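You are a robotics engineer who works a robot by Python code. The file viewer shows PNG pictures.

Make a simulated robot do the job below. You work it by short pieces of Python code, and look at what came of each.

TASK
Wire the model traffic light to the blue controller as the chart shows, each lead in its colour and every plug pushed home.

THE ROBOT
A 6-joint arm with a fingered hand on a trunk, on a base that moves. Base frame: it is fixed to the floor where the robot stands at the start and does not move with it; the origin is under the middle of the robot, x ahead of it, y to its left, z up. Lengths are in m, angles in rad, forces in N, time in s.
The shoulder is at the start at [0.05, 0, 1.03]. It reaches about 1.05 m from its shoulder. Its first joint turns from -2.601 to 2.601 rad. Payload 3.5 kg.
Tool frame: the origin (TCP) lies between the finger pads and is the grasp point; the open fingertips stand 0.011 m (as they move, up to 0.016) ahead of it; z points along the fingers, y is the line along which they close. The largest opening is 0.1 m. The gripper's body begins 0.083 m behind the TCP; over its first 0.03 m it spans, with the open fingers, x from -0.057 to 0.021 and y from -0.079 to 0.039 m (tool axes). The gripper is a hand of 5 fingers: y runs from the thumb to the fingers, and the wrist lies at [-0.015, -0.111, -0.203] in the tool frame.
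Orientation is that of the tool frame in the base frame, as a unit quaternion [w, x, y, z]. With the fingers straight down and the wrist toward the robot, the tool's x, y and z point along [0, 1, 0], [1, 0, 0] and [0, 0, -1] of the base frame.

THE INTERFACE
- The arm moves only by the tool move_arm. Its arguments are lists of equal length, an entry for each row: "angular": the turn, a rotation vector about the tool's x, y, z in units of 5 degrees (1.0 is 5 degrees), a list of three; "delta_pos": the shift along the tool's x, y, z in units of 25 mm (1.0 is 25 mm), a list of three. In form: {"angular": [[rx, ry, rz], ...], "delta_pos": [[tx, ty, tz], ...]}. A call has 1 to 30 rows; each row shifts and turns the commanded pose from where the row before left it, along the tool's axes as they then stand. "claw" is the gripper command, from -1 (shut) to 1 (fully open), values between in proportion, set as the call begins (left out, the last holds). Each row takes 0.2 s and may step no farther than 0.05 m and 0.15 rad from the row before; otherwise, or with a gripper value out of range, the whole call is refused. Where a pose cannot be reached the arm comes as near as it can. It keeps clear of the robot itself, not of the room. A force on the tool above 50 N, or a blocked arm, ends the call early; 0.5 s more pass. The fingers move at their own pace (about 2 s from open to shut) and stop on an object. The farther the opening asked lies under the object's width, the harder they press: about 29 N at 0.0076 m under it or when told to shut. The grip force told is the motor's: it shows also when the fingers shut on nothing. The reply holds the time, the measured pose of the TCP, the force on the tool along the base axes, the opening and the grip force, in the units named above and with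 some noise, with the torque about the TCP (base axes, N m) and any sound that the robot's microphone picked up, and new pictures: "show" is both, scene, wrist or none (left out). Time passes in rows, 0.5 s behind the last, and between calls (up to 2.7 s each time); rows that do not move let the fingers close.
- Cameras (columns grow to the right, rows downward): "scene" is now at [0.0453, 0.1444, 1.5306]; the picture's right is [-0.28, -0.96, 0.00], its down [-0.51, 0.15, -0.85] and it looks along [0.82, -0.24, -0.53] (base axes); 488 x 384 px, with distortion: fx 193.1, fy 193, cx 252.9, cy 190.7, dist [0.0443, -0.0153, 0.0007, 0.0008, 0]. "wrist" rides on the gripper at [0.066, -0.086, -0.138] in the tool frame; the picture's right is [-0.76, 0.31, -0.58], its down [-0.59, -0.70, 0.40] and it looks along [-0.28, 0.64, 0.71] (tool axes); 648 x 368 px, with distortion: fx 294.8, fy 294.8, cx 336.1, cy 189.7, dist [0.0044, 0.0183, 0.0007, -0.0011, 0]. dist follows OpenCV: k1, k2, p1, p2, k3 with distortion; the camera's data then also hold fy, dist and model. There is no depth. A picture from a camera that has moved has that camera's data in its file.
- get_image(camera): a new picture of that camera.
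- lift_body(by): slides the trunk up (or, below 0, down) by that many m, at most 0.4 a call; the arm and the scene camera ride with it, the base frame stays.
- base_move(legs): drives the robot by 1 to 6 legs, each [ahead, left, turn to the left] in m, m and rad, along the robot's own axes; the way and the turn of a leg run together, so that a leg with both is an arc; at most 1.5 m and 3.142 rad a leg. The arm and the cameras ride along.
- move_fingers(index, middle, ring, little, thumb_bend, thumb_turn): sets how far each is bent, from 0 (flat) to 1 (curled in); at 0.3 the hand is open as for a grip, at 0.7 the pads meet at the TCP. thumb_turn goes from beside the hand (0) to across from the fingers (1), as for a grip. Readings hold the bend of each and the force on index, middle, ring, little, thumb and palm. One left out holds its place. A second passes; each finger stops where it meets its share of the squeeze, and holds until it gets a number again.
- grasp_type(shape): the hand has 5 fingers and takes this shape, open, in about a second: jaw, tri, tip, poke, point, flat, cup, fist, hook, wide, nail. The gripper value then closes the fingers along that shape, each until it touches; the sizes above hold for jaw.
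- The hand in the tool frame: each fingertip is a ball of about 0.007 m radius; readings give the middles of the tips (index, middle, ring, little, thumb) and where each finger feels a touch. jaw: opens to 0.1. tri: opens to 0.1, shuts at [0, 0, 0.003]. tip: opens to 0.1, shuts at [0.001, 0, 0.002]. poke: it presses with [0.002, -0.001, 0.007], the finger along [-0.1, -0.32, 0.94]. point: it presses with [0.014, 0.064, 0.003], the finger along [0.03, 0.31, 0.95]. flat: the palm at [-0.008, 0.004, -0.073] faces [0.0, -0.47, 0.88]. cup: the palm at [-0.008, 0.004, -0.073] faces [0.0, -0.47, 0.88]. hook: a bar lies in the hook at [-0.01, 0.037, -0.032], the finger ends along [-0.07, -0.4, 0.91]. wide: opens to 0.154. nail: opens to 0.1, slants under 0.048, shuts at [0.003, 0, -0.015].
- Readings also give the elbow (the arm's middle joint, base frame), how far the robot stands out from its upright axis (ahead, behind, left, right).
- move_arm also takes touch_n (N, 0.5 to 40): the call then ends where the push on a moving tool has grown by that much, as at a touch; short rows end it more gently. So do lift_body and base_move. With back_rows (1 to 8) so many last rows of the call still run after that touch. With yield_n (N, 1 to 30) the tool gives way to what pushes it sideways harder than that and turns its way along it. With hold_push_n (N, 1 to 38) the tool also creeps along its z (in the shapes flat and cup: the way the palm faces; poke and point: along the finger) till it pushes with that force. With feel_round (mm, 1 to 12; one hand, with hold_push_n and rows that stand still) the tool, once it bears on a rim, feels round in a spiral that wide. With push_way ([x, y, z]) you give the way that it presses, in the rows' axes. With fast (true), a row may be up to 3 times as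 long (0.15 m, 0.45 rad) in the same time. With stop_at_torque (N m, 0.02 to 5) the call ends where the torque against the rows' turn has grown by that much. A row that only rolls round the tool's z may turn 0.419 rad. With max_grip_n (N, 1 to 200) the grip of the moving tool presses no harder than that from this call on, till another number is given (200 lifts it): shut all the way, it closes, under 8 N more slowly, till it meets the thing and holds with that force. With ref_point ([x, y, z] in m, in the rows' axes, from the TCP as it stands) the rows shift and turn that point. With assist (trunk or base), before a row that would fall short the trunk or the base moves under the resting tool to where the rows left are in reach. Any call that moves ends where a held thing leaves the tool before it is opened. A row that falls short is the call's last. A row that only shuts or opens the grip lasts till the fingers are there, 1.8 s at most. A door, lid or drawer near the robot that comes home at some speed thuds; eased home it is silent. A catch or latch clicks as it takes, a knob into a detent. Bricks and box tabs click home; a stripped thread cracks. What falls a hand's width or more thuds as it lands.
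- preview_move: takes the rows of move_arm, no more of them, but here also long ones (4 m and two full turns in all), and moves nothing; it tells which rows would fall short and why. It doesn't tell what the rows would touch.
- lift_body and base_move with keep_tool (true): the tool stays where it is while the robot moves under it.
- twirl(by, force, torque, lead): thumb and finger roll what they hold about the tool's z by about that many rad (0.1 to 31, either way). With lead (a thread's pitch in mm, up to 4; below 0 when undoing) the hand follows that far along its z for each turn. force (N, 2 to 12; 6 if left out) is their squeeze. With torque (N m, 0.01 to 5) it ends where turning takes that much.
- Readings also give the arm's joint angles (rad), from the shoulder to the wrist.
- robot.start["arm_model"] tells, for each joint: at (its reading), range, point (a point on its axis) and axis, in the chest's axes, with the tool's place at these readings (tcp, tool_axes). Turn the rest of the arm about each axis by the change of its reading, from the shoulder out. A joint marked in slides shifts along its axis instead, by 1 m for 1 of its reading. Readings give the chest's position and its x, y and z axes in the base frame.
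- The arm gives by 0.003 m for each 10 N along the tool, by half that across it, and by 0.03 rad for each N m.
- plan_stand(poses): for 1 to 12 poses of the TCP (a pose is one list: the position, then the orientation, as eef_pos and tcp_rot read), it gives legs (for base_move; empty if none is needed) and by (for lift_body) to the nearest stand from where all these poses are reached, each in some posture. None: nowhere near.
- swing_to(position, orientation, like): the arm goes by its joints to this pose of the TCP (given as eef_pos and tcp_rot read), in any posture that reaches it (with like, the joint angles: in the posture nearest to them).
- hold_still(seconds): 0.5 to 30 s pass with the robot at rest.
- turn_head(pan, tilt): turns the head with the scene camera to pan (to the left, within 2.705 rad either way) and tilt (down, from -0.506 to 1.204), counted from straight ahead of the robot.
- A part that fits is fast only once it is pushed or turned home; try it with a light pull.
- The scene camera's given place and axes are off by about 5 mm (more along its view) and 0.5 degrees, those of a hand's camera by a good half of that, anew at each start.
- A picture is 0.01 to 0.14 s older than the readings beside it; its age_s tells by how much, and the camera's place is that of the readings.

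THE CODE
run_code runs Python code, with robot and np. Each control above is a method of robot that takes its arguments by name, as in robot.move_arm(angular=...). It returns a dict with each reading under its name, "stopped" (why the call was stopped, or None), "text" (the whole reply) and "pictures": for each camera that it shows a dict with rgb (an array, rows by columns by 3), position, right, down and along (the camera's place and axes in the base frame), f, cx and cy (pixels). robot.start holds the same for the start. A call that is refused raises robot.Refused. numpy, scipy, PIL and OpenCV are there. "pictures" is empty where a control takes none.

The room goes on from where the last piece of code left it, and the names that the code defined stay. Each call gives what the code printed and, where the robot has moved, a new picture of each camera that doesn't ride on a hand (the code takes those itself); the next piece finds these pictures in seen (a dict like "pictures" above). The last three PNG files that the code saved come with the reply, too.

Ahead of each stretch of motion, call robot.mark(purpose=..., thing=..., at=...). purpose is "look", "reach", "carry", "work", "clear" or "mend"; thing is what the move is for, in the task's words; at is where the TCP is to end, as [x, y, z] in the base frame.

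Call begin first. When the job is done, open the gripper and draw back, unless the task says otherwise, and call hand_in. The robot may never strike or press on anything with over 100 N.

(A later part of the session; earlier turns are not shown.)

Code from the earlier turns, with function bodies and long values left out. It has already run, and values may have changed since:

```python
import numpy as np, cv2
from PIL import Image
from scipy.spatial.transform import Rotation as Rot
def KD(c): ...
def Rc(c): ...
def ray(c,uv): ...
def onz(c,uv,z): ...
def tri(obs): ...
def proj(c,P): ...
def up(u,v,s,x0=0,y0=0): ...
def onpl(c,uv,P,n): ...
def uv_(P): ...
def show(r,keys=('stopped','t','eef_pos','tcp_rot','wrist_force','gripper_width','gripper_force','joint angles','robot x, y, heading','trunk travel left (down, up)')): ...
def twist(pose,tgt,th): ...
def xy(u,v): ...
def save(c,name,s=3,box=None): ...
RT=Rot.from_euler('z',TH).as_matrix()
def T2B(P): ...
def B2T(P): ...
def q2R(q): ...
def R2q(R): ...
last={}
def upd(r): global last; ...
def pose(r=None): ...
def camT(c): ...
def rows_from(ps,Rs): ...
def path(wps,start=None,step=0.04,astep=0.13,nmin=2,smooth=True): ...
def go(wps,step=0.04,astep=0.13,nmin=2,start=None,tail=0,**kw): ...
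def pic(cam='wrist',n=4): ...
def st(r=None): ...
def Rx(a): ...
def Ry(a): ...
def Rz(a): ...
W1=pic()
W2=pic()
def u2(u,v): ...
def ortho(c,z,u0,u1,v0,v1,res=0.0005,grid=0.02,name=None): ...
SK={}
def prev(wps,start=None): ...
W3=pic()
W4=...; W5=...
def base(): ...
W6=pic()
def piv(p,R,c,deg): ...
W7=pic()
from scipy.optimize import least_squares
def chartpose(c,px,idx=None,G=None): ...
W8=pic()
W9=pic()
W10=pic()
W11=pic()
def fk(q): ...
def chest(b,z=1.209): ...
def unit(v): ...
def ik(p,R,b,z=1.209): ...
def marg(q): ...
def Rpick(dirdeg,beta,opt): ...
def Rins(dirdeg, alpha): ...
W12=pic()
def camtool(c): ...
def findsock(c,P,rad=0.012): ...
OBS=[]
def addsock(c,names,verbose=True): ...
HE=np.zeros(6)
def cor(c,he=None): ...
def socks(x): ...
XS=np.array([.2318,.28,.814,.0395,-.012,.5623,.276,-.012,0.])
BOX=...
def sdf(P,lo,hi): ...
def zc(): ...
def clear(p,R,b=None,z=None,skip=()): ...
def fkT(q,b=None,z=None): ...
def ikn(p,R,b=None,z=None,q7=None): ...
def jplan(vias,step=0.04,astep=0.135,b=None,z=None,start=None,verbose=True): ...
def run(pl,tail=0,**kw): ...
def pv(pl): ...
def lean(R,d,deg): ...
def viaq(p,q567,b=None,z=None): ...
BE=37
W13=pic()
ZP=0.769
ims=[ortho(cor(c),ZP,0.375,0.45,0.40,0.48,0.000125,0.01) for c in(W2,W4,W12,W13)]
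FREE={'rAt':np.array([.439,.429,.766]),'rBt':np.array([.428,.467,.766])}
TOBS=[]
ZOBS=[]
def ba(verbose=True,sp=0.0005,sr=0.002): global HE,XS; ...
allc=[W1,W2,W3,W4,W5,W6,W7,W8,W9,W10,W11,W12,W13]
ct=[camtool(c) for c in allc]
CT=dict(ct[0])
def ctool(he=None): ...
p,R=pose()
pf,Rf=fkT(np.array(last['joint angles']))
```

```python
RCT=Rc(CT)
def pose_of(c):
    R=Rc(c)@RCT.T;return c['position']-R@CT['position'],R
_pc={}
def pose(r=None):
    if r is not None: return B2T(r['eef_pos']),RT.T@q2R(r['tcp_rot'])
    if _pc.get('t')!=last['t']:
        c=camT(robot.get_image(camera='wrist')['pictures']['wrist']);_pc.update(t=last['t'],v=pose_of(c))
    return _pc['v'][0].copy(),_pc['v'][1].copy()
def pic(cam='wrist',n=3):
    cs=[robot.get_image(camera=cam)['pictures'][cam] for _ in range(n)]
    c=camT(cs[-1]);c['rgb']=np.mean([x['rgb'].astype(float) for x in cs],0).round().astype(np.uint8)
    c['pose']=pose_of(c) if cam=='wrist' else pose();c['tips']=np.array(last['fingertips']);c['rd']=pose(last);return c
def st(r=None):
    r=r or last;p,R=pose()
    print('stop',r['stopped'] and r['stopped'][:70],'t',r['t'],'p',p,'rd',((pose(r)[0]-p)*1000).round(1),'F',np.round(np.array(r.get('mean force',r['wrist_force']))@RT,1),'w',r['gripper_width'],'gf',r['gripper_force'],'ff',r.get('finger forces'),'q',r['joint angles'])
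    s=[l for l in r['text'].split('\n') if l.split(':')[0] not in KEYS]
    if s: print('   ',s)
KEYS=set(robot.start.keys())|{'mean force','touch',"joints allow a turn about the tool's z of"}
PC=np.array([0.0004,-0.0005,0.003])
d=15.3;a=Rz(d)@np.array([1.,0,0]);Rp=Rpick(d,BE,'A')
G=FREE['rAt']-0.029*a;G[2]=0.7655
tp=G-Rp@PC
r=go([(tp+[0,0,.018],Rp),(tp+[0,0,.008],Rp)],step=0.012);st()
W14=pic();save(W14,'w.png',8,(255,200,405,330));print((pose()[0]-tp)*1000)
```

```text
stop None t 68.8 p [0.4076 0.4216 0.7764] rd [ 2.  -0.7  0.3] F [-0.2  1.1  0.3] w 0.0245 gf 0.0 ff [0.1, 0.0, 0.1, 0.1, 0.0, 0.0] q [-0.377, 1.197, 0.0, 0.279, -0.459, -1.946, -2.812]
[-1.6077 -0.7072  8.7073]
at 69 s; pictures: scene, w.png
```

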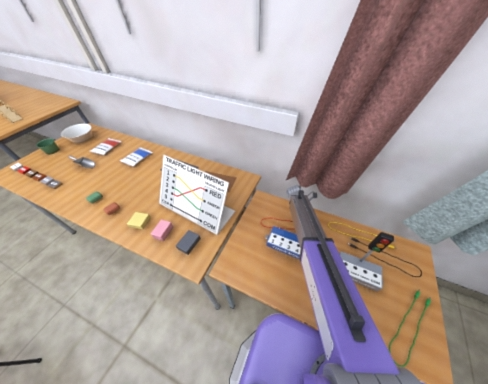

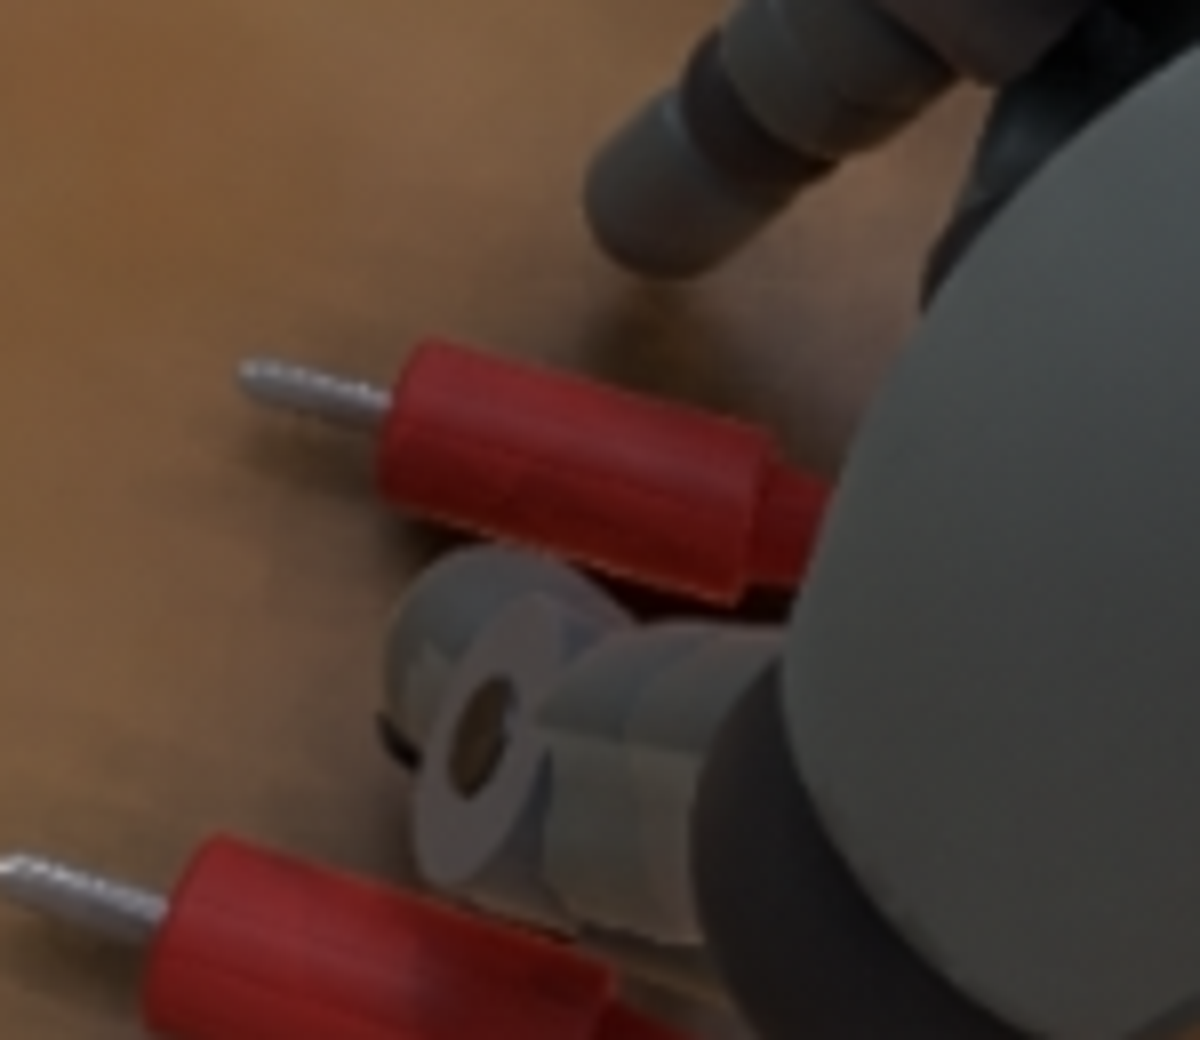

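```python
DIM=dict(lp=0.0125,lb=0.027,rb=0.006)
def plugpts(c,tip,a,dim=None):
    D=dim or DIM;o=c['position'];out=[tip]
    for s in(D['lp'],D['lp']+D['lb']):
        C=tip-a*s;v=o-C;v=v-a*(v@a);L=np.linalg.norm(v);v/=L;n=np.cross(a,v);k=D['rb']/L
        out+=[C+D['rb']*(k*v+np.sqrt(1-k*k)*n),C+D['rb']*(k*v-np.sqrt(1-k*k)*n)]
    return proj(c,out)
BX=(255,200,405,330)
def bx(pts,s=8,box=None):
    box=box or BX;return np.array([up(*q,s,box[0],box[1]) if q is not None else (np.nan,np.nan) for q in pts])
c=cor(W14);px=bx([(238,374),(432,339),(385,497),(773,430),(733,604)])
print((plugpts(c,FREE['rAt'],a)-BX[:2]+.5)*8)
def f(x):
    aa=Rz(x[2])@np.array([1.,0,0]);return (plugpts(c,np.array([x[0],x[1],0.7672]),aa,dict(lp=x[3],lb=x[4],rb=x[5]))-px).ravel()
s=least_squares(f,[.439,.431,15,.0125,.027,.006],x_scale=[.001,.001,1,.001,.001,.001]);print(s.x,s.fun)
print(tri([(cor(W13),up(316,571,8,255,200)),(cor(W14),px[0]),(cor(W12),[uv for cc,k,uv in OBS if cc is W12 and k=='rAt'][0])]))
```

```text
[[217.7543 358.4683]
 [389.0916 325.9636]
 [341.8189 478.9062]
 [722.4128 421.4473]
 [678.9221 580.5577]]
[ 0.4371  0.4308 16.1693  0.0142  0.0275  0.0063] [ 0.0723 -0.2598 -0.0563 -0.0542 -0.0753  0.5081  0.2081  0.2242 -0.1461
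 -0.4162]
(array([0.44  , 0.4299, 0.7641]), [0.0002, 0.0013, 0.0014])
at 69 s; pictures: none, as the robot has not moved
```

```python
d=16;a=Rz(d)@np.array([1.,0,0]);Rp=Rpick(d,BE,'A')
G=np.array([.4375,.430,.762])-0.030*a;tp=G-Rp@PC
p,R=pose()
r=go([([tp[0],tp[1],p[2]-.003],Rp),(tp,Rp)],step=0.0015,touch_n=2.5);st();print(r['fingertips'],r.get('touch'))
W15=pic();save(W15,'w.png',8,BX);p,R=pose();print(p+np.array(r['fingertips'])@R.T)
```

```text
stop stopped in row 6: the force on the tool changed by as much as was aske t 70.5 p [0.4085 0.4208 0.7722] rd [ 2.7 -0.1  0.2] F [-0.1  0.1  0.9] w 0.0249 gf 0.1 ff [0.0, 0.0, 0.0, 0.1, 0.5, 0.0] q [-0.38, 1.19, 0.0, 0.281, -0.468, -1.939, -2.808]
    ["stopped in row 6: the force on the tool changed by as much as was asked; the commanded pose now lies on the row's line, as far along as the tool got"]
[[0.0006, 0.0201, 0.0032], [-0.0084, -0.0124, -0.032], [-0.0229, -0.0172, -0.0406], [-0.033, -0.0162, -0.0491], [0.0002, -0.0213, 0.0033]] [None, None, None, None, [-0.0045, -0.0213, 0.0116]]
[[0.4164 0.4021 0.7699]
 [0.38   0.4254 0.7925]
 [0.3626 0.4254 0.7906]
 [0.3502 0.4209 0.7911]
 [0.4048 0.4419 0.7698]]
at 71 s; pictures: scene, w.png
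```

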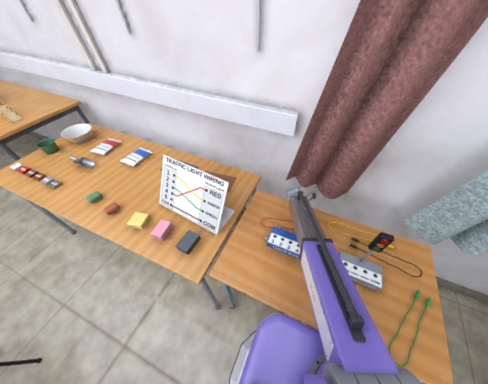

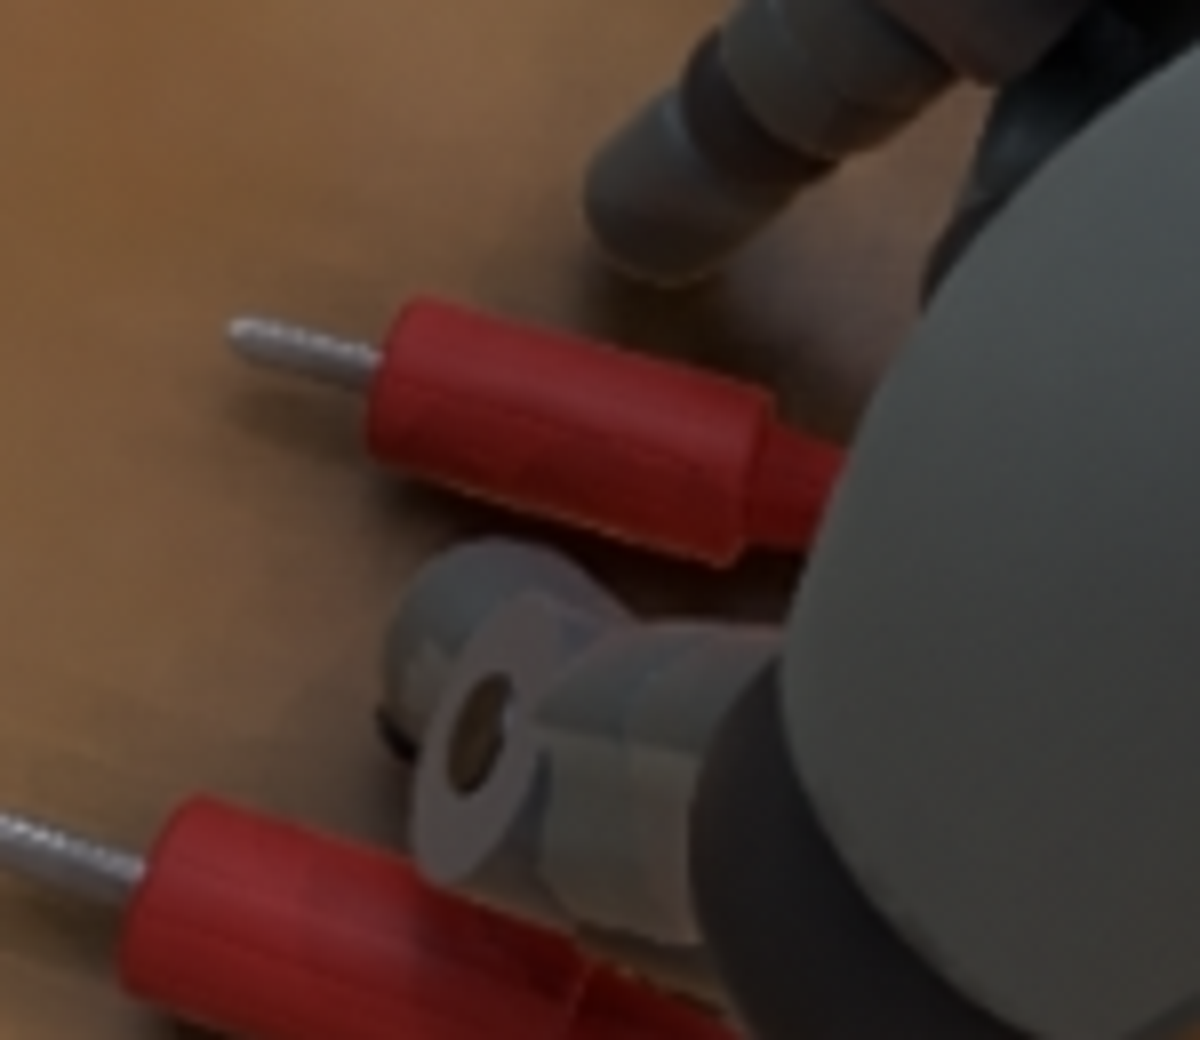

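```python
ZT=0.7604;BOX['table'][1][2]=ZT
def still(n=3,**kw): return upd(robot.move_arm(angular=[[0,0,0]]*n,delta_pos=[[0,0,0]]*n,**kw))
r=still(2,claw=-1,max_grip_n=7);st();print(r['fingertips'],r.get('touch'))
W16=pic();save(W16,'w.png',8,BX);p,R=pose();print(p+np.array(r['fingertips'])@R.T)
```

```text
stop None t 73.1 p [0.4086 0.4208 0.7724] rd [ 2.7 -0.2  0.1] F [-0.1  0.1  0.5] w 0.0088 gf 5.8 ff [4.0, 0.0, 0.0, 0.0, 4.2, 0.0] q [-0.38, 1.19, 0.0, 0.281, -0.468, -1.939, -2.808]
[[0.0009, 0.0159, 0.004], [-0.009, -0.0133, -0.0362], [-0.023, -0.0193, -0.0505], [-0.0312, -0.0178, -0.0589], [0.0003, -0.0069, 0.0028]] [[-0.0003, 0.0107, 0.0049], None, None, None, [0.0008, -0.0006, 0.0046]]
[[0.416  0.4064 0.7697]
 [0.3769 0.4255 0.7957]
 [0.3563 0.4258 0.7985]
 [0.3455 0.4212 0.8002]
 [0.4086 0.428  0.7704]]
at 73 s; pictures: scene, w.png
```

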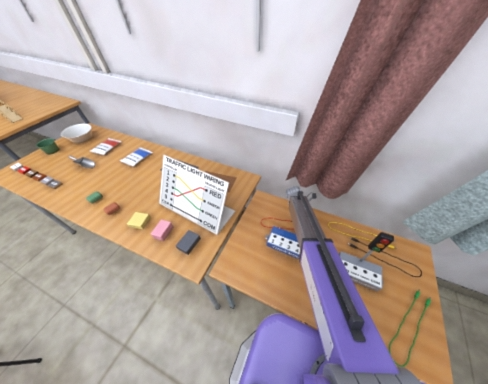

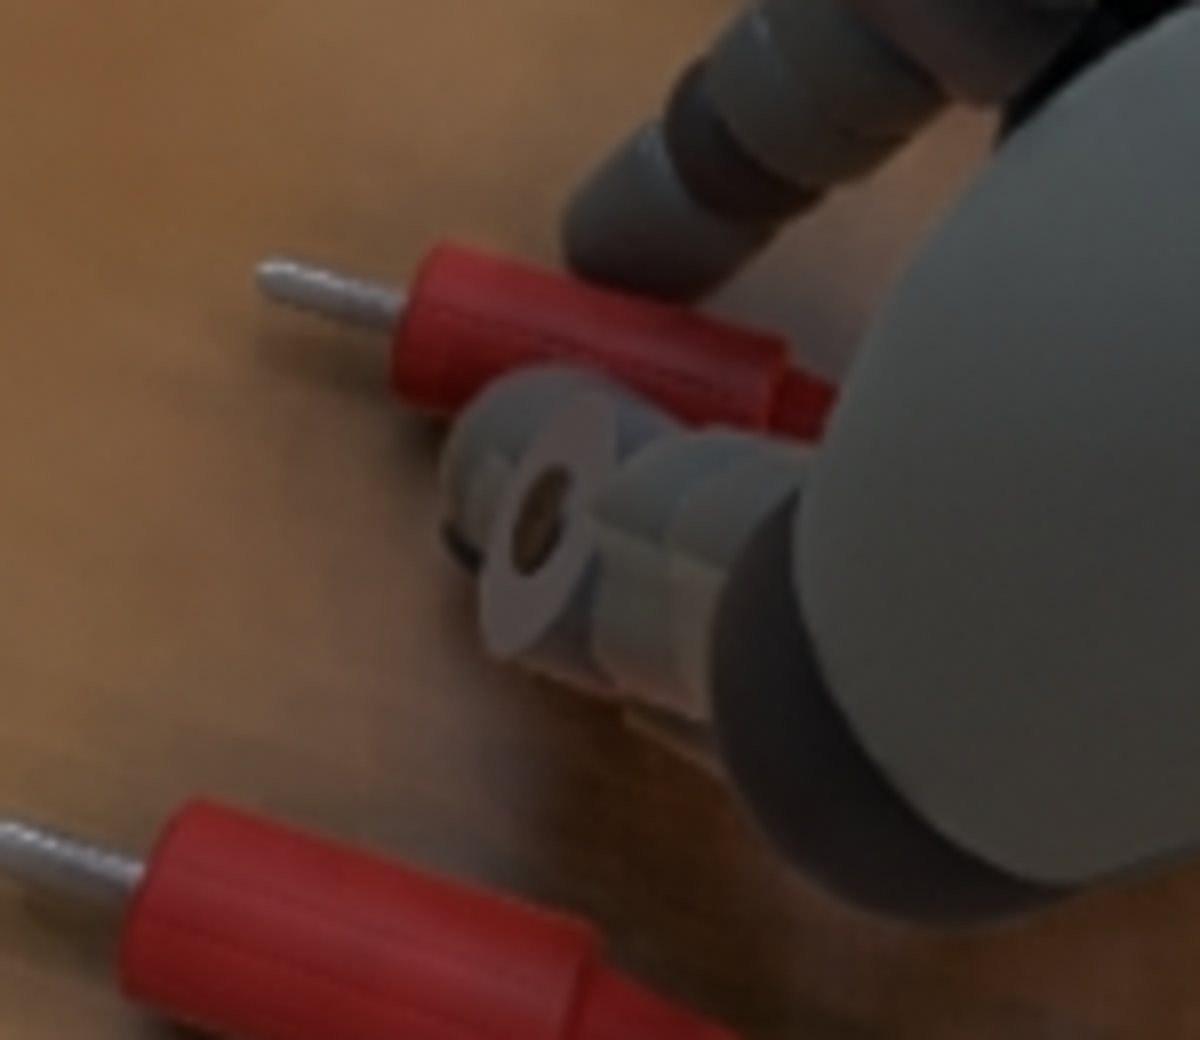

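```python
robot.mark(purpose='carry',thing='the red plug, to RED on the traffic light',at=T2B(SK['RED']+[0,0,.03]).tolist())
p,R=pose()
ps=np.array([p,p,p,p+[0,0,.004],p+[0,0,.012],p+[0,0,.022],p+[0,0,.03]]);Rs=np.array([R,R,R,R,R,lean(R,16,1.5),lean(R,16,3)])
r=run((ps,Rs),max_grip_n=16);st();print(r['fingertips'],r.get('touch'))
W17=pic();save(W17,'w.png',8,BX);save(W17,'w2.png',2)
```

```text
stop None t 74.9 p [0.4082 0.4205 0.8008] rd [ 2.4 -0.1  1.3] F [-0.4  0.1 -1.1] w 0.0074 gf 15.5 ff [12.4, 0.0, 0.0, 0.0, 11.6, 0.1] q [-0.38, 1.23, 0.0, 0.26, -0.464, -1.932, -2.805]
[[0.0031, 0.0153, 0.0031], [-0.0087, -0.0146, -0.0462], [-0.0227, -0.019, -0.0555], [-0.032, -0.0171, -0.0611], [-0.0003, -0.0051, 0.0019]] [[0.0007, 0.0108, 0.0056], None, None, None, [0.0, -0.0002, 0.0054]]
at 75 s; pictures: scene, w.png, w2.png
```

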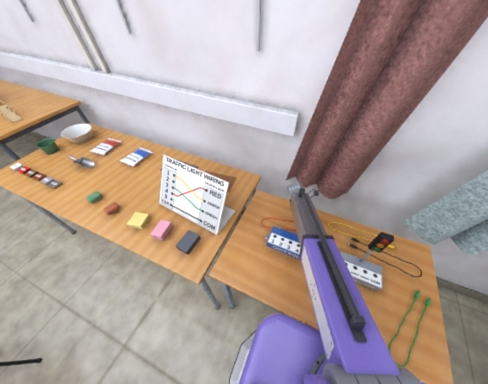

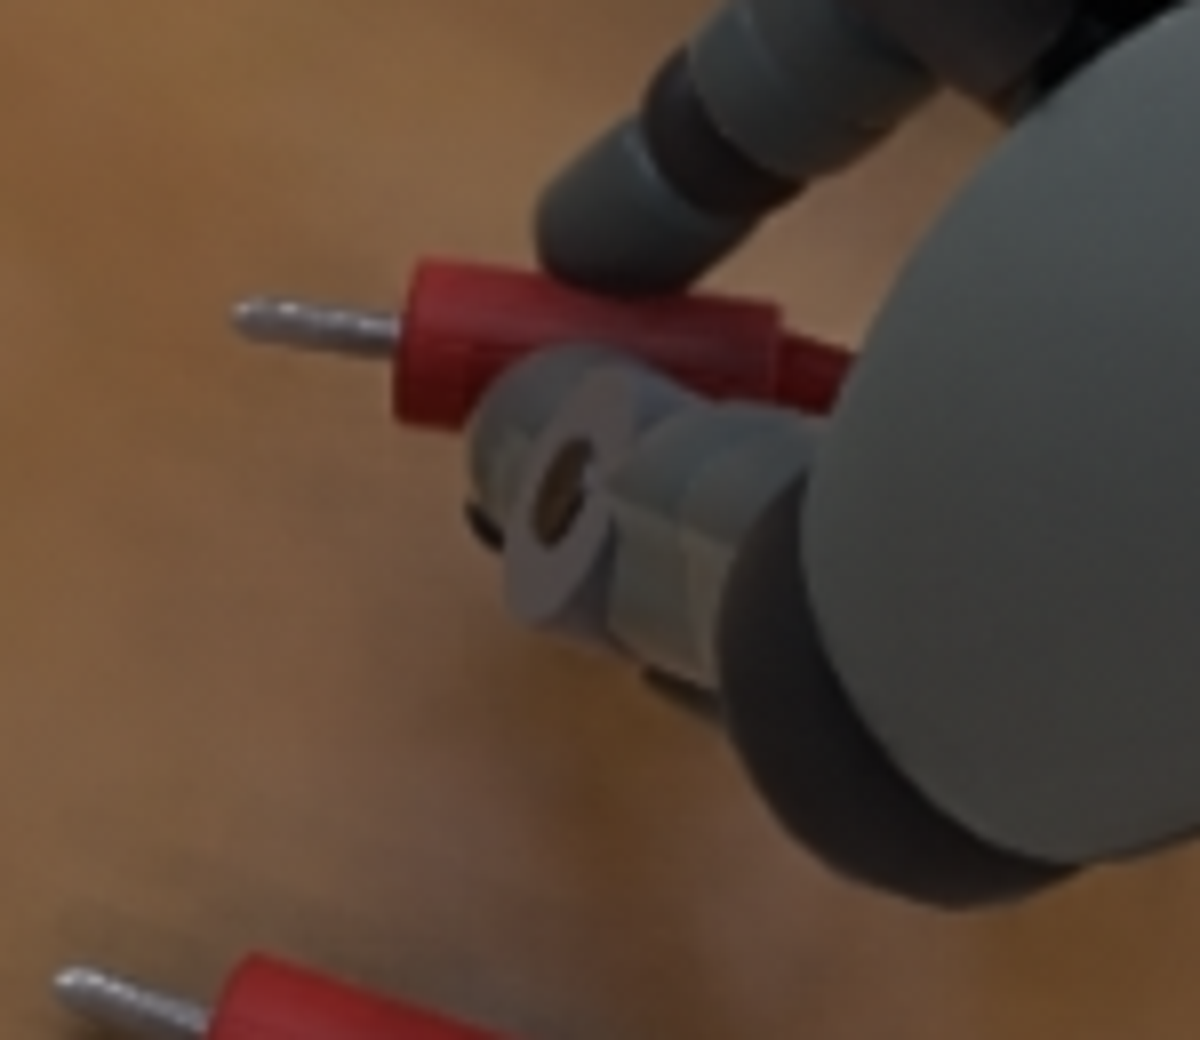

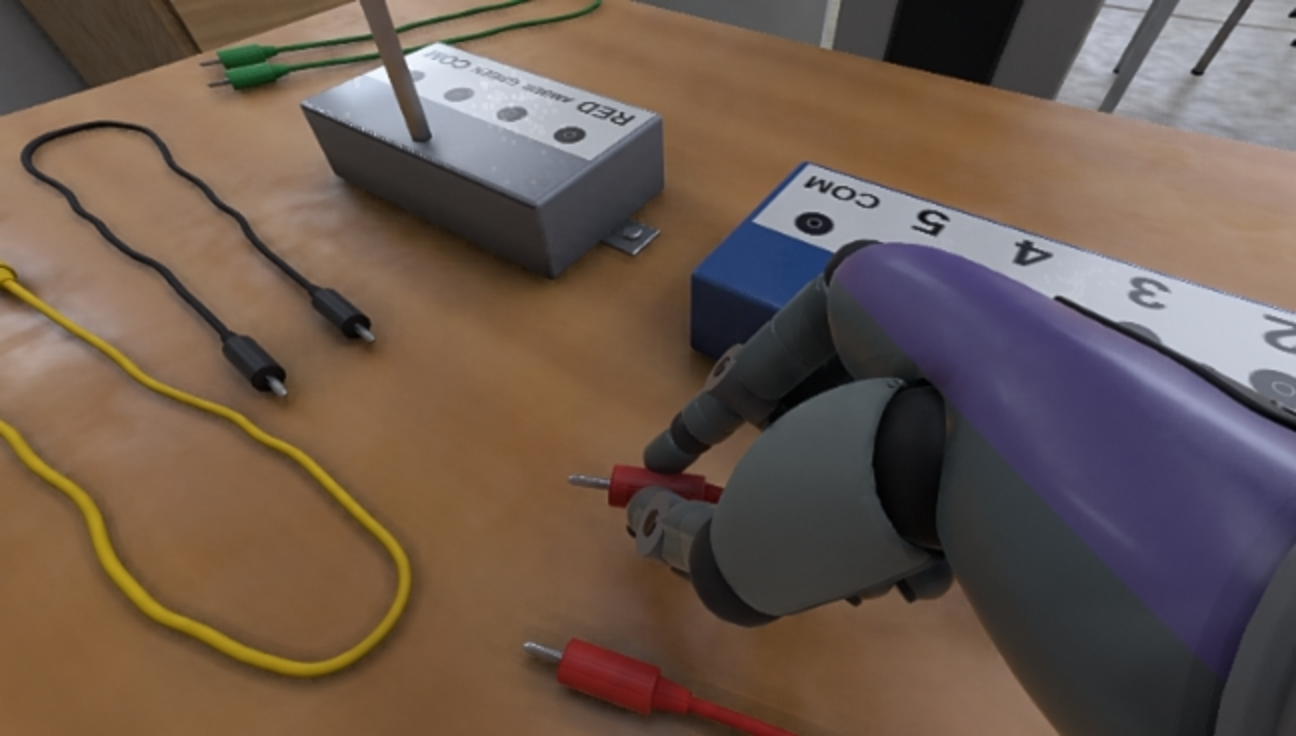

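```python
OBS.append((W14,'rAt',np.array(up(238,374,8,255,200))));OBS.append((W15,'rAt',np.array(up(228,333,8,255,200))))
OBS[:]=[o for o in OBS if not(o[1] in('rAt','rBt') and any(o[0] is c for c in(W2,W4,W12)))]
OBS.append((W17,'rBt',np.array(up(55,978,8,255,200))))
addsock(W17,['COM','RED','AMB'],False);addsock(W15,['COM','RED'],False)
ZOBS[:]=[('rAt',np.array([.438,.43,ZT+.0063]),np.array([1,1,.0007])),('rBt',np.array([.428,.47,ZT+.0063]),np.array([1,1,.0007]))]
TOBS.append((W16,W16['tips'][0],np.array(up(643,228,8,255,200)),1.0))
ba()
for c,pts in((W14,[(238,374),(432,339),(385,497),(773,430),(733,604)]),(W15,[(228,333),(418,298),(372,457),(770,391),(729,568)])):
    c=cor(c);px=bx(pts)
    def f(x):
        aa=Rz(x[2])@np.array([1.,0,0]);return (plugpts(c,np.array([x[0],x[1],ZT+.0063]),aa,dict(lp=x[3],lb=x[4],rb=x[5]))-px).ravel()
    s=least_squares(f,[.439,.431,15,.0125,.027,.006],x_scale=[.001,.001,1,.001,.001,.001]);print(s.x*1000,np.abs(s.fun).max())
DIM=dict(lp=s.x[3],lb=s.x[4],rb=s.x[5])
def adir(al,sk): return np.array([np.sin(np.radians(al))*np.cos(np.radians(sk)),np.sin(np.radians(sk)),np.cos(np.radians(al))*np.cos(np.radians(sk))])
def inhand(pts,r=None,dim=None,box=None,s=8):
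    r=r or last;c=ctool();px=bx(pts,s,box);D=dim or DIM;T=np.array(r['fingertips']);C1,C2=T[0],T[4];K=[np.array(r['touch'][i]) for i in(0,4)]
    ok=~np.isnan(px[:,0])
    def f(x):
        a=adir(x[3],x[4]);tip=x[:3]
        dist=lambda P:np.linalg.norm(np.cross(P-tip,a))
        return np.r_[((plugpts(c,tip,a,D)-px)[ok]/0.3).ravel(),(dist(C1)-dist(C2)+0.0005)/0.0012,(dist(K[0])-dist(K[1]))/0.001,((dist(K[0])+dist(K[1]))/2-D['rb']+.0003)/0.0008]
    z=least_squares(f,[.024,.003,.022,53,0],x_scale=[.001,.001,.001,1,1]);sd=np.sqrt(np.diag(np.linalg.inv(z.jac.T@z.jac)))
    a=adir(*z.x[3:]);M=(K[0]+K[1])/2
    print('tip',z.x[:3]*1000,'alpha,skew',z.x[3:],'sd',sd[:3]*1000,sd[3:],'res',z.fun.round(1),'grip from tip',(z.x[:3]-M)@a)
    return z.x[:3],a
TIP,AX=inhand([(234,318),(420,258),(395,418),(780,304),None])
```

```text
chi2 35.257990420925424 99 HE rot [ 0.1751  0.1691 -0.0364] t [-0.42   -0.5463  0.1879] sd [0.1337 0.1152 0.1086] [0.5374 0.5801 1.5935]
[ 0.2273  0.2824  0.8067  0.04   -0.0105  0.563   0.2788 -0.0095 -0.0004] [0.6437 0.6407 1.478 ] {'rAt': array([0.4389, 0.431 , 0.7667]), 'rBt': array([0.4281, 0.4696, 0.7667])}
[  437.5067   431.1598 16223.118     14.2453    27.6488     6.3608] 0.5087958581219709
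[  439.4822   429.9257 16174.0677    13.9244    28.1921     6.368 ] 0.4887780207531591
tip [22.3415  1.273  24.2456] alpha,skew [51.4898 -8.3437] sd [0.3381 0.4632 0.6978] [1.6767 1.102 ] res [ 0.2 -0.9 -0.  -0.6 -0.   1.9 -0.2 -0.3 -0.1 -0.4 -0.6] grip from tip 0.029159038555290024
at 75 s; pictures: none, as the robot has not moved
```

```python
for n,c in(('13',W13),('14',W14),('15',W15),('16',W16),('17',W17)):
    cc=cor(c);out=[]
    for k in('COM','RED'):
        uv,P,rr=findsock(cc,SK[k]);out.append(((P-SK[k])[:2]*1000).round(1))
    s=''
    if 'rd' in c: s=((c['rd'][0]-c['pose'][0])*1000).round(1),np.degrees(Rot.from_matrix(c['rd'][1]@c['pose'][1].T).as_rotvec()).round(2)
    print(n,out,c['position'],c['age_s'],s)
g=lambda c:cv2.cvtColor(c['rgb'],cv2.COLOR_RGB2GRAY)
for a_,b_ in((W14,W15),(W15,W16),(W16,W17)):
    P3=np.array([[.428,.4696,.7667],[.575,.409,.7667],[.47,.49,.763],SK['COM'],SK['RED']])
    u0=proj(cor(a_),P3).astype(np.float32);u1=proj(cor(b_),P3).astype(np.float32)
    u2_,stt,_=cv2.calcOpticalFlowPyrLK(g(a_),g(b_),u0,u1.copy(),winSize=(21,21),maxLevel=1,flags=cv2.OPTFLOW_USE_INITIAL_FLOW)
    print((u2_-u1).round(2).tolist())
```

```text
13 [array([-0.1,  0.4]), array([0.1, 0.1])] [0.3665 0.4898 0.9599] 0.109 
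14 [array([-1.9,  1. ]), array([-2.9,  1.4])] [0.3573 0.4966 0.9278] 0.13 (array([ 2. , -0.7,  0.3]), array([ 0.01, -0.02,  0.12]))
15 [array([ 0.3, -1.8]), array([ 1.3, -2.1])] [0.3559 0.4947 0.9234] 0.119 (array([ 2.7, -0.1,  0.2]), array([-0.08,  0.04,  0.01]))
16 [array([ 0.3, -1.4]), array([ 1.1, -1.7])] [0.356  0.4949 0.9235] 0.115 (array([ 2.7, -0.2,  0.1]), array([-0.03,  0.05,  0.03]))
17 [array([-0.6,  1.6]), array([-1.7,  1.7])] [0.3588 0.4876 0.9562] 0.104 (array([ 2.4, -0.1,  1.3]), array([-0.08, -0.  ,  0.03]))
[[-1.190000057220459, -3.740000009536743], [-0.9300000071525574, -2.5999999046325684], [-1.0700000524520874, -3.859999895095825], [-1.1399999856948853, -2.2300000190734863], [-0.9300000071525574, -2.319999933242798]]
[[-0.07000000029802322, 0.5099999904632568], [-0.3100000023841858, 0.28999999165534973], [-0.009999999776482582, -0.019999999552965164], [-0.20999999344348907, 0.20000000298023224], [-0.1899999976158142, 0.18000000715255737]]
[[-0.5199999809265137, 2.1700000762939453], [0.38999998569488525, 1.5499999523162842], [-2.4700000286102295, 4.869999885559082], [-0.6299999952316284, 2.319999933242798], [-0.11999999731779099, 2.1700000762939453]]
at 75 s; pictures: none, as the robot has not moved
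```

```python
def Rup(a,dirdeg):
    z=np.array([0,0,1.]);h=unit(z-a*(z@a));M=np.array([h,np.cross(a,h),a]).T
    H=Rz(dirdeg)@np.array([1.,0,0]);Dn=np.array([0,0,-1.]);return np.array([H,np.cross(Dn,H),Dn]).T@M.T
def over(k,h,dirdeg):
    R=Rup(AX,dirdeg);return SK[k]+[0,0,h]-R@TIP,R
for dd in(-20,-25,-30,-35):
    for h in(0.025,0,-0.014):
        p,R=over('RED',h,dd);q=ikn(p,R);print(dd,h,q.round(2),round(marg(q),2),clear(p,R)[:3])
v1=viaq([0.42,0.42,0.835],[-0.42,-1.65,-2.62])
v2=viaq([0.45,0.41,0.865],[-0.45,-1.25,-2.0])
v3=viaq([0.51,0.37,0.875],[-0.75,-1.12,-0.7])
v4=over('RED',0.018,-30)
pl=jplan([v1,v2,v3,v4]);pv(pl)
```

```text
-20 0.025 [-0.36  1.08  0.   -0.   -1.2  -1.38  1.02] -0.02 [(0.041, 'tlb', 'thumb'), (0.043, 'head', 'lit'), (0.051, 'pole', 'idx')]
-20 0 [-0.36  1.03  0.    0.01 -1.2  -1.37  1.06] 0.04 [(0.016, 'tlb', 'thumb'), (0.03, 'ctrl', 'cam'), (0.051, 'pole', 'idx')]
-20 -0.014 [-0.36  1.01  0.    0.01 -1.21 -1.36  1.09] 0.07 [(0.002, 'tlb', 'thumb'), (0.016, 'ctrl', 'cam'), (0.051, 'pole', 'idx')]
-25 0.025 [-0.36  1.09  0.    0.01 -1.16 -1.46  1.03] 0.05 [(0.041, 'tlb', 'thumb'), (0.042, 'head', 'lit'), (0.05, 'pole', 'idx')]
-25 0 [-0.36  1.05  0.    0.02 -1.17 -1.44  1.07] 0.11 [(0.016, 'tlb', 'thumb'), (0.03, 'ctrl', 'cam'), (0.05, 'pole', 'idx')]
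-25 -0.014 [-0.36  1.03  0.    0.03 -1.17 -1.43  1.09] 0.15 [(0.002, 'tlb', 'thumb'), (0.016, 'ctrl', 'cam'), (0.05, 'pole', 'idx')]
-30 0.025 [-0.35  1.11  0.    0.03 -1.13 -1.53  1.05] 0.13 [(0.041, 'tlb', 'thumb'), (0.042, 'head', 'lit'), (0.049, 'pole', 'idx')]
-30 0 [-0.35  1.07  0.    0.04 -1.13 -1.51  1.09] 0.19 [(0.016, 'tlb', 'thumb'), (0.03, 'ctrl', 'cam'), (0.049, 'pole', 'idx')]
-30 -0.014 [-0.35  1.04  0.    0.04 -1.13 -1.5   1.11] 0.22 [(0.002, 'tlb', 'thumb'), (0.016, 'ctrl', 'cam'), (0.049, 'pole', 'idx')]
-35 0.025 [-0.34  1.12  0.    0.04 -1.09 -1.59  1.06] 0.21 [(0.041, 'head', 'lit'), (0.041, 'tlb', 'thumb'), (0.048, 'pole', 'idx')]
-35 0 [-0.34  1.08  0.    0.05 -1.09 -1.57  1.1 ] 0.27 [(0.016, 'tlb', 'thumb'), (0.03, 'ctrl', 'cam'), (0.048, 'pole', 'idx')]
-35 -0.014 [-0.34  1.06  0.    0.06 -1.09 -1.56  1.12] 0.3 [(0.002, 'tlb', 'thumb'), (0.016, 'ctrl', 'cam'), (0.048, 'pole', 'idx')]
rows 31 margin 0.076 min|q6| 1.12 zmin 0.801 clear [(0.032, 'table', 'idx', 0), (0.032, 'tlb', 'idx', 26), (0.043, 'ctrl', 'palm', 0), (0.044, 'head', 'lit', 31), (0.049, 'pole', 'idx', 31)]
  vias q [[-0.39, 1.23, 0.26, -0.46, -1.93, -2.8], [-0.36, 1.29, 0.18, -0.42, -1.65, -2.62], [-0.33, 1.3, 0.08, -0.45, -1.25, -2.0], [-0.31, 1.25, 0.04, -0.75, -1.12, -0.7], [-0.35, 1.1, 0.03, -1.13, -1.52, 1.06]]
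every row is in reach
at 75 s; pictures: scene
```

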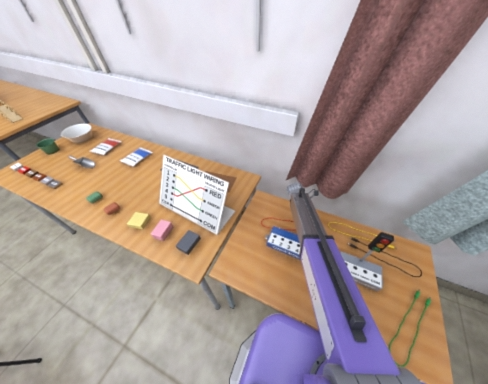

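```python
v4=over('RED',0.02,-30)
pl=jplan([v1,v2,v3,v4],astep=0.142,verbose=False);print(len(pl[0]))
r=run(pl);st();print(r['fingertips'],r.get('touch'))
W18=pic();save(W18,'w.png',8,(225,190,405,330));save(W18,'w2.png',2)
p,R=pose();print('tip-socket',(p+R@TIP-SK['RED'])*1000,R@AX,(proj(cor(W18),SK['RED'])-[225,190]+.5)*8)
```

```text
31
stop stopped in row 6: the held thing left the tool; the commanded pose is  t 76.4 p [0.4221 0.4217 0.8377] rd [ 0.7  0.  -0.9] F [-0.  -0.9  0.2] w 0.0 gf 1.3 ff [0.0, 0.1, 0.0, 0.0, 0.0, 0.1] q [-0.358, 1.293, 0.0, 0.171, -0.426, -1.632, -2.601]
    ['stopped in row 6: the held thing left the tool; the commanded pose is now the measured one']
[[0.0018, 0.0092, 0.002], [-0.0089, -0.0126, -0.0351], [-0.0243, -0.0157, -0.0411], [-0.0332, -0.0161, -0.049], [0.0015, -0.005, 0.0035]] None
tip-socket [-109.7134  151.1714   24.5832] [0.9386 0.3448 0.0128] [  391.5125 -1261.7607]
at 76 s; pictures: scene, w.png, w2.png
```

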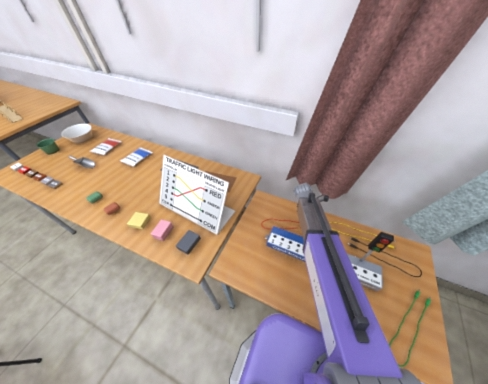

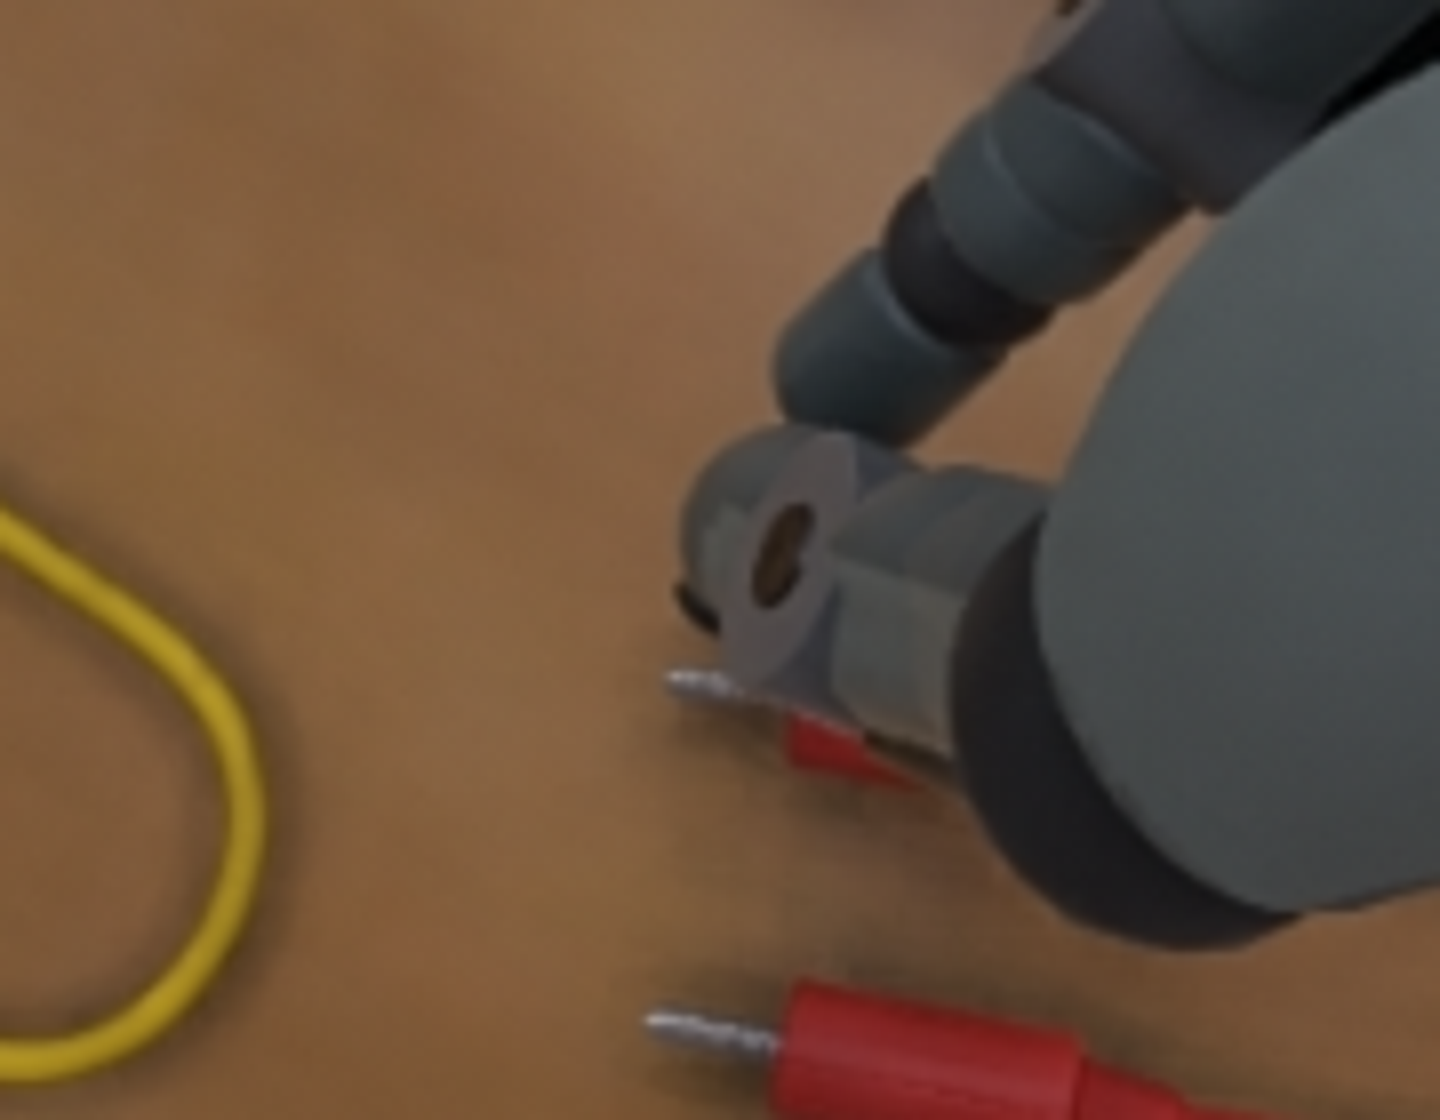

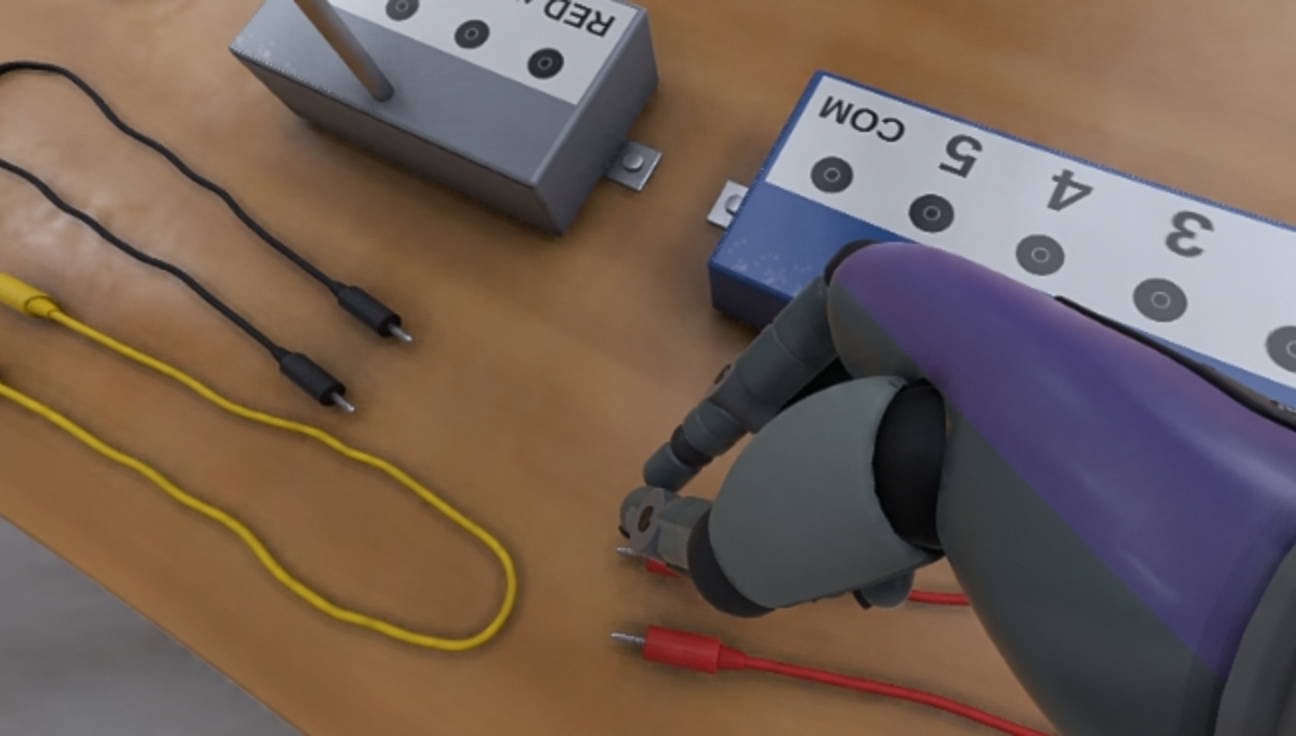

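```python
robot.mark(purpose='mend',thing='the red plug that slipped from the pinch',at=T2B([0.41,0.425,0.77]).tolist())
r=upd(robot.grasp_type(shape='nail'));print(r['fingertips'])
W19=pic();save(W19,'w2.png',2)
ortho(cor(W19),ZT+.0063,0.36,0.46,0.39,0.49,0.000125,0.01,'o1.png')
```

```text
[[0.0016, 0.0548, -0.0005], [-0.0088, -0.0121, -0.0331], [-0.0243, -0.0157, -0.0411], [-0.0332, -0.0161, -0.049], [0.0003, -0.0548, 0.0051]]
at 77 s; pictures: scene, w2.png, o1.png
```

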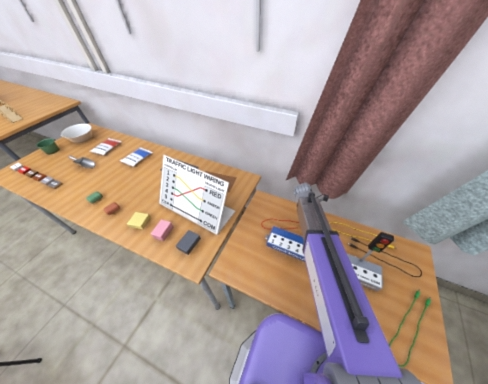

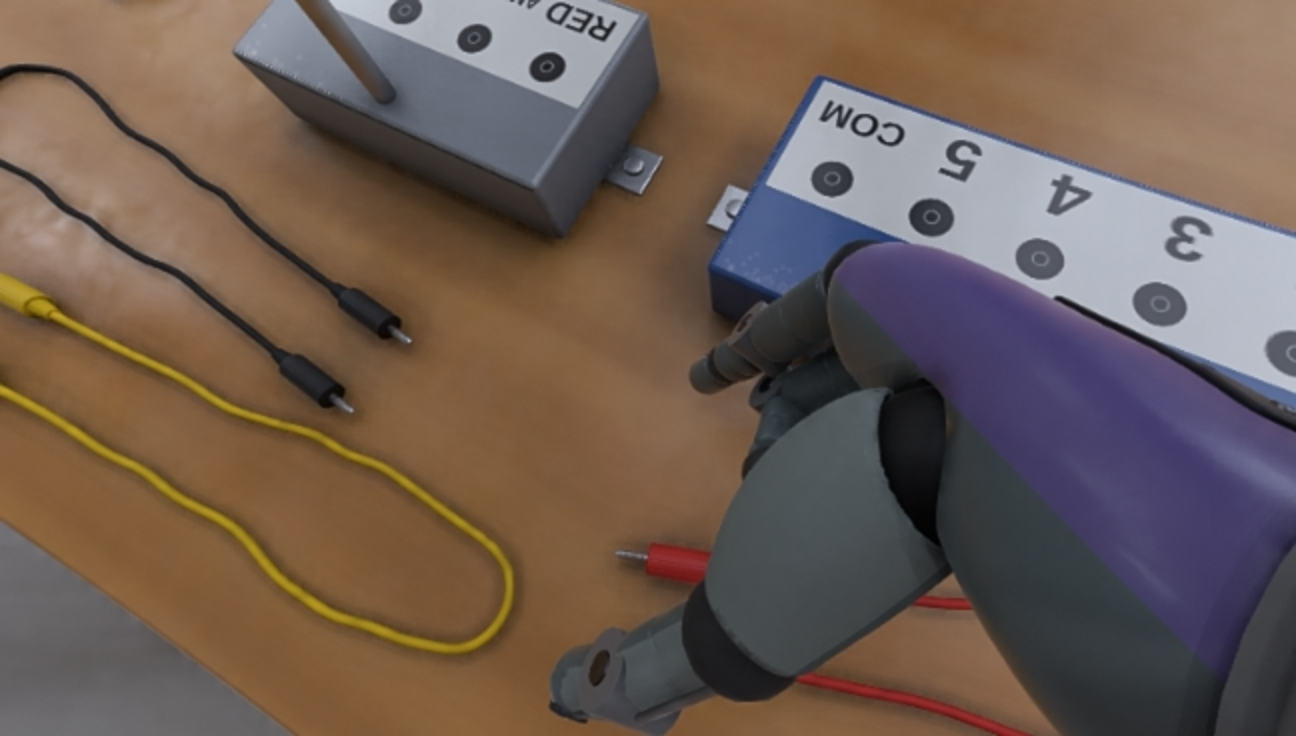

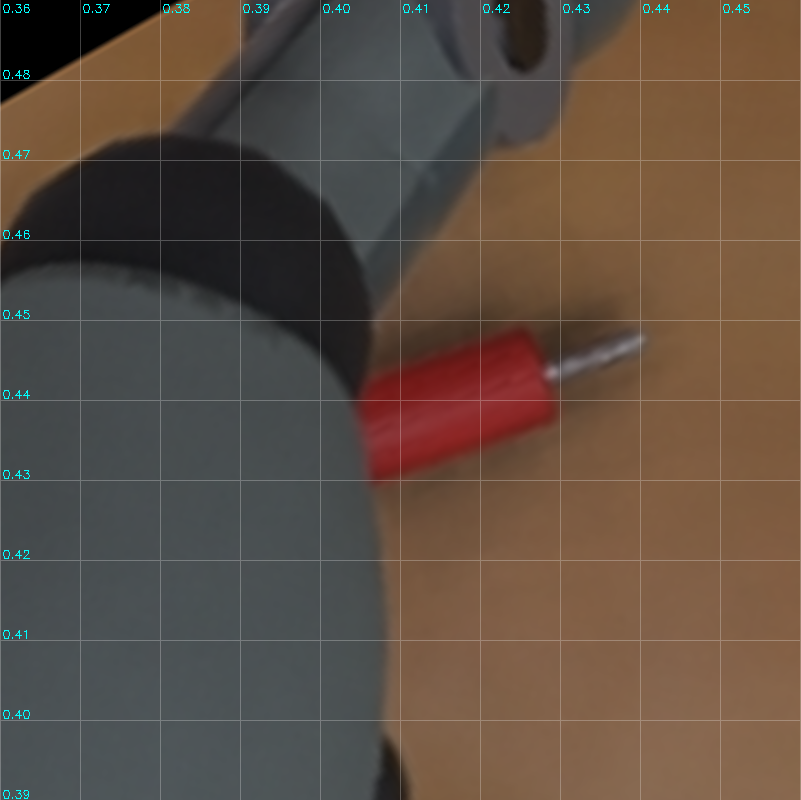

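```python
addsock(W18,['3','4','5','COM','RED','AMB'],False);addsock(W19,['3','4','5','COM','RED','AMB'],False)
d=15.5;a=Rz(d)@np.array([1.,0,0]);Rp=Rpick(d,BE,'A')
G=FREE['rBt']-0.029*a;tp=G-Rp@np.array([0.002,0,-0.005])
pl=jplan([(tp+[0,0,.026],lean(Rp,d,1.5),-2.8)],step=0.02,astep=.08)
r=run(pl,claw=-0.52);st();print(r['fingertips'])
W20=pic();save(W20,'w.png',8,BX);save(W20,'w2.png',2)
```

```text
rows 7 margin 0.054 min|q6| 1.63 zmin 0.788 clear [(0.018, 'table', 'thumb', 7), (0.052, 'ctrl', 'idx', 0), (0.066, 'curt', 'wrist', 7), (0.125, 'tlb', 'idx', 0), (0.198, 'pole', 'idx', 0)]
  vias q [[-0.36, 1.29, 0.17, -0.43, -1.63, -2.6], [-0.37, 1.23, 0.31, -0.47, -1.95, -2.82]]
stop None t 79.3 p [0.3993 0.4606 0.7873] rd [ 3.8 -0.4 -0.3] F [-0.6 -0.3 -0.2] w 0.0258 gf 2.4 ff [0.1, 0.0, 0.0, 0.0, 0.1, 0.0] q [-0.367, 1.229, 0.0, 0.309, -0.469, -1.955, -2.822]
[[0.0029, 0.019, -0.014], [-0.0088, -0.0121, -0.0331], [-0.0243, -0.0157, -0.0411], [-0.0332, -0.0161, -0.049], [0.0025, -0.0209, -0.015]]
at 79 s; pictures: scene, w.png, w2.png
```

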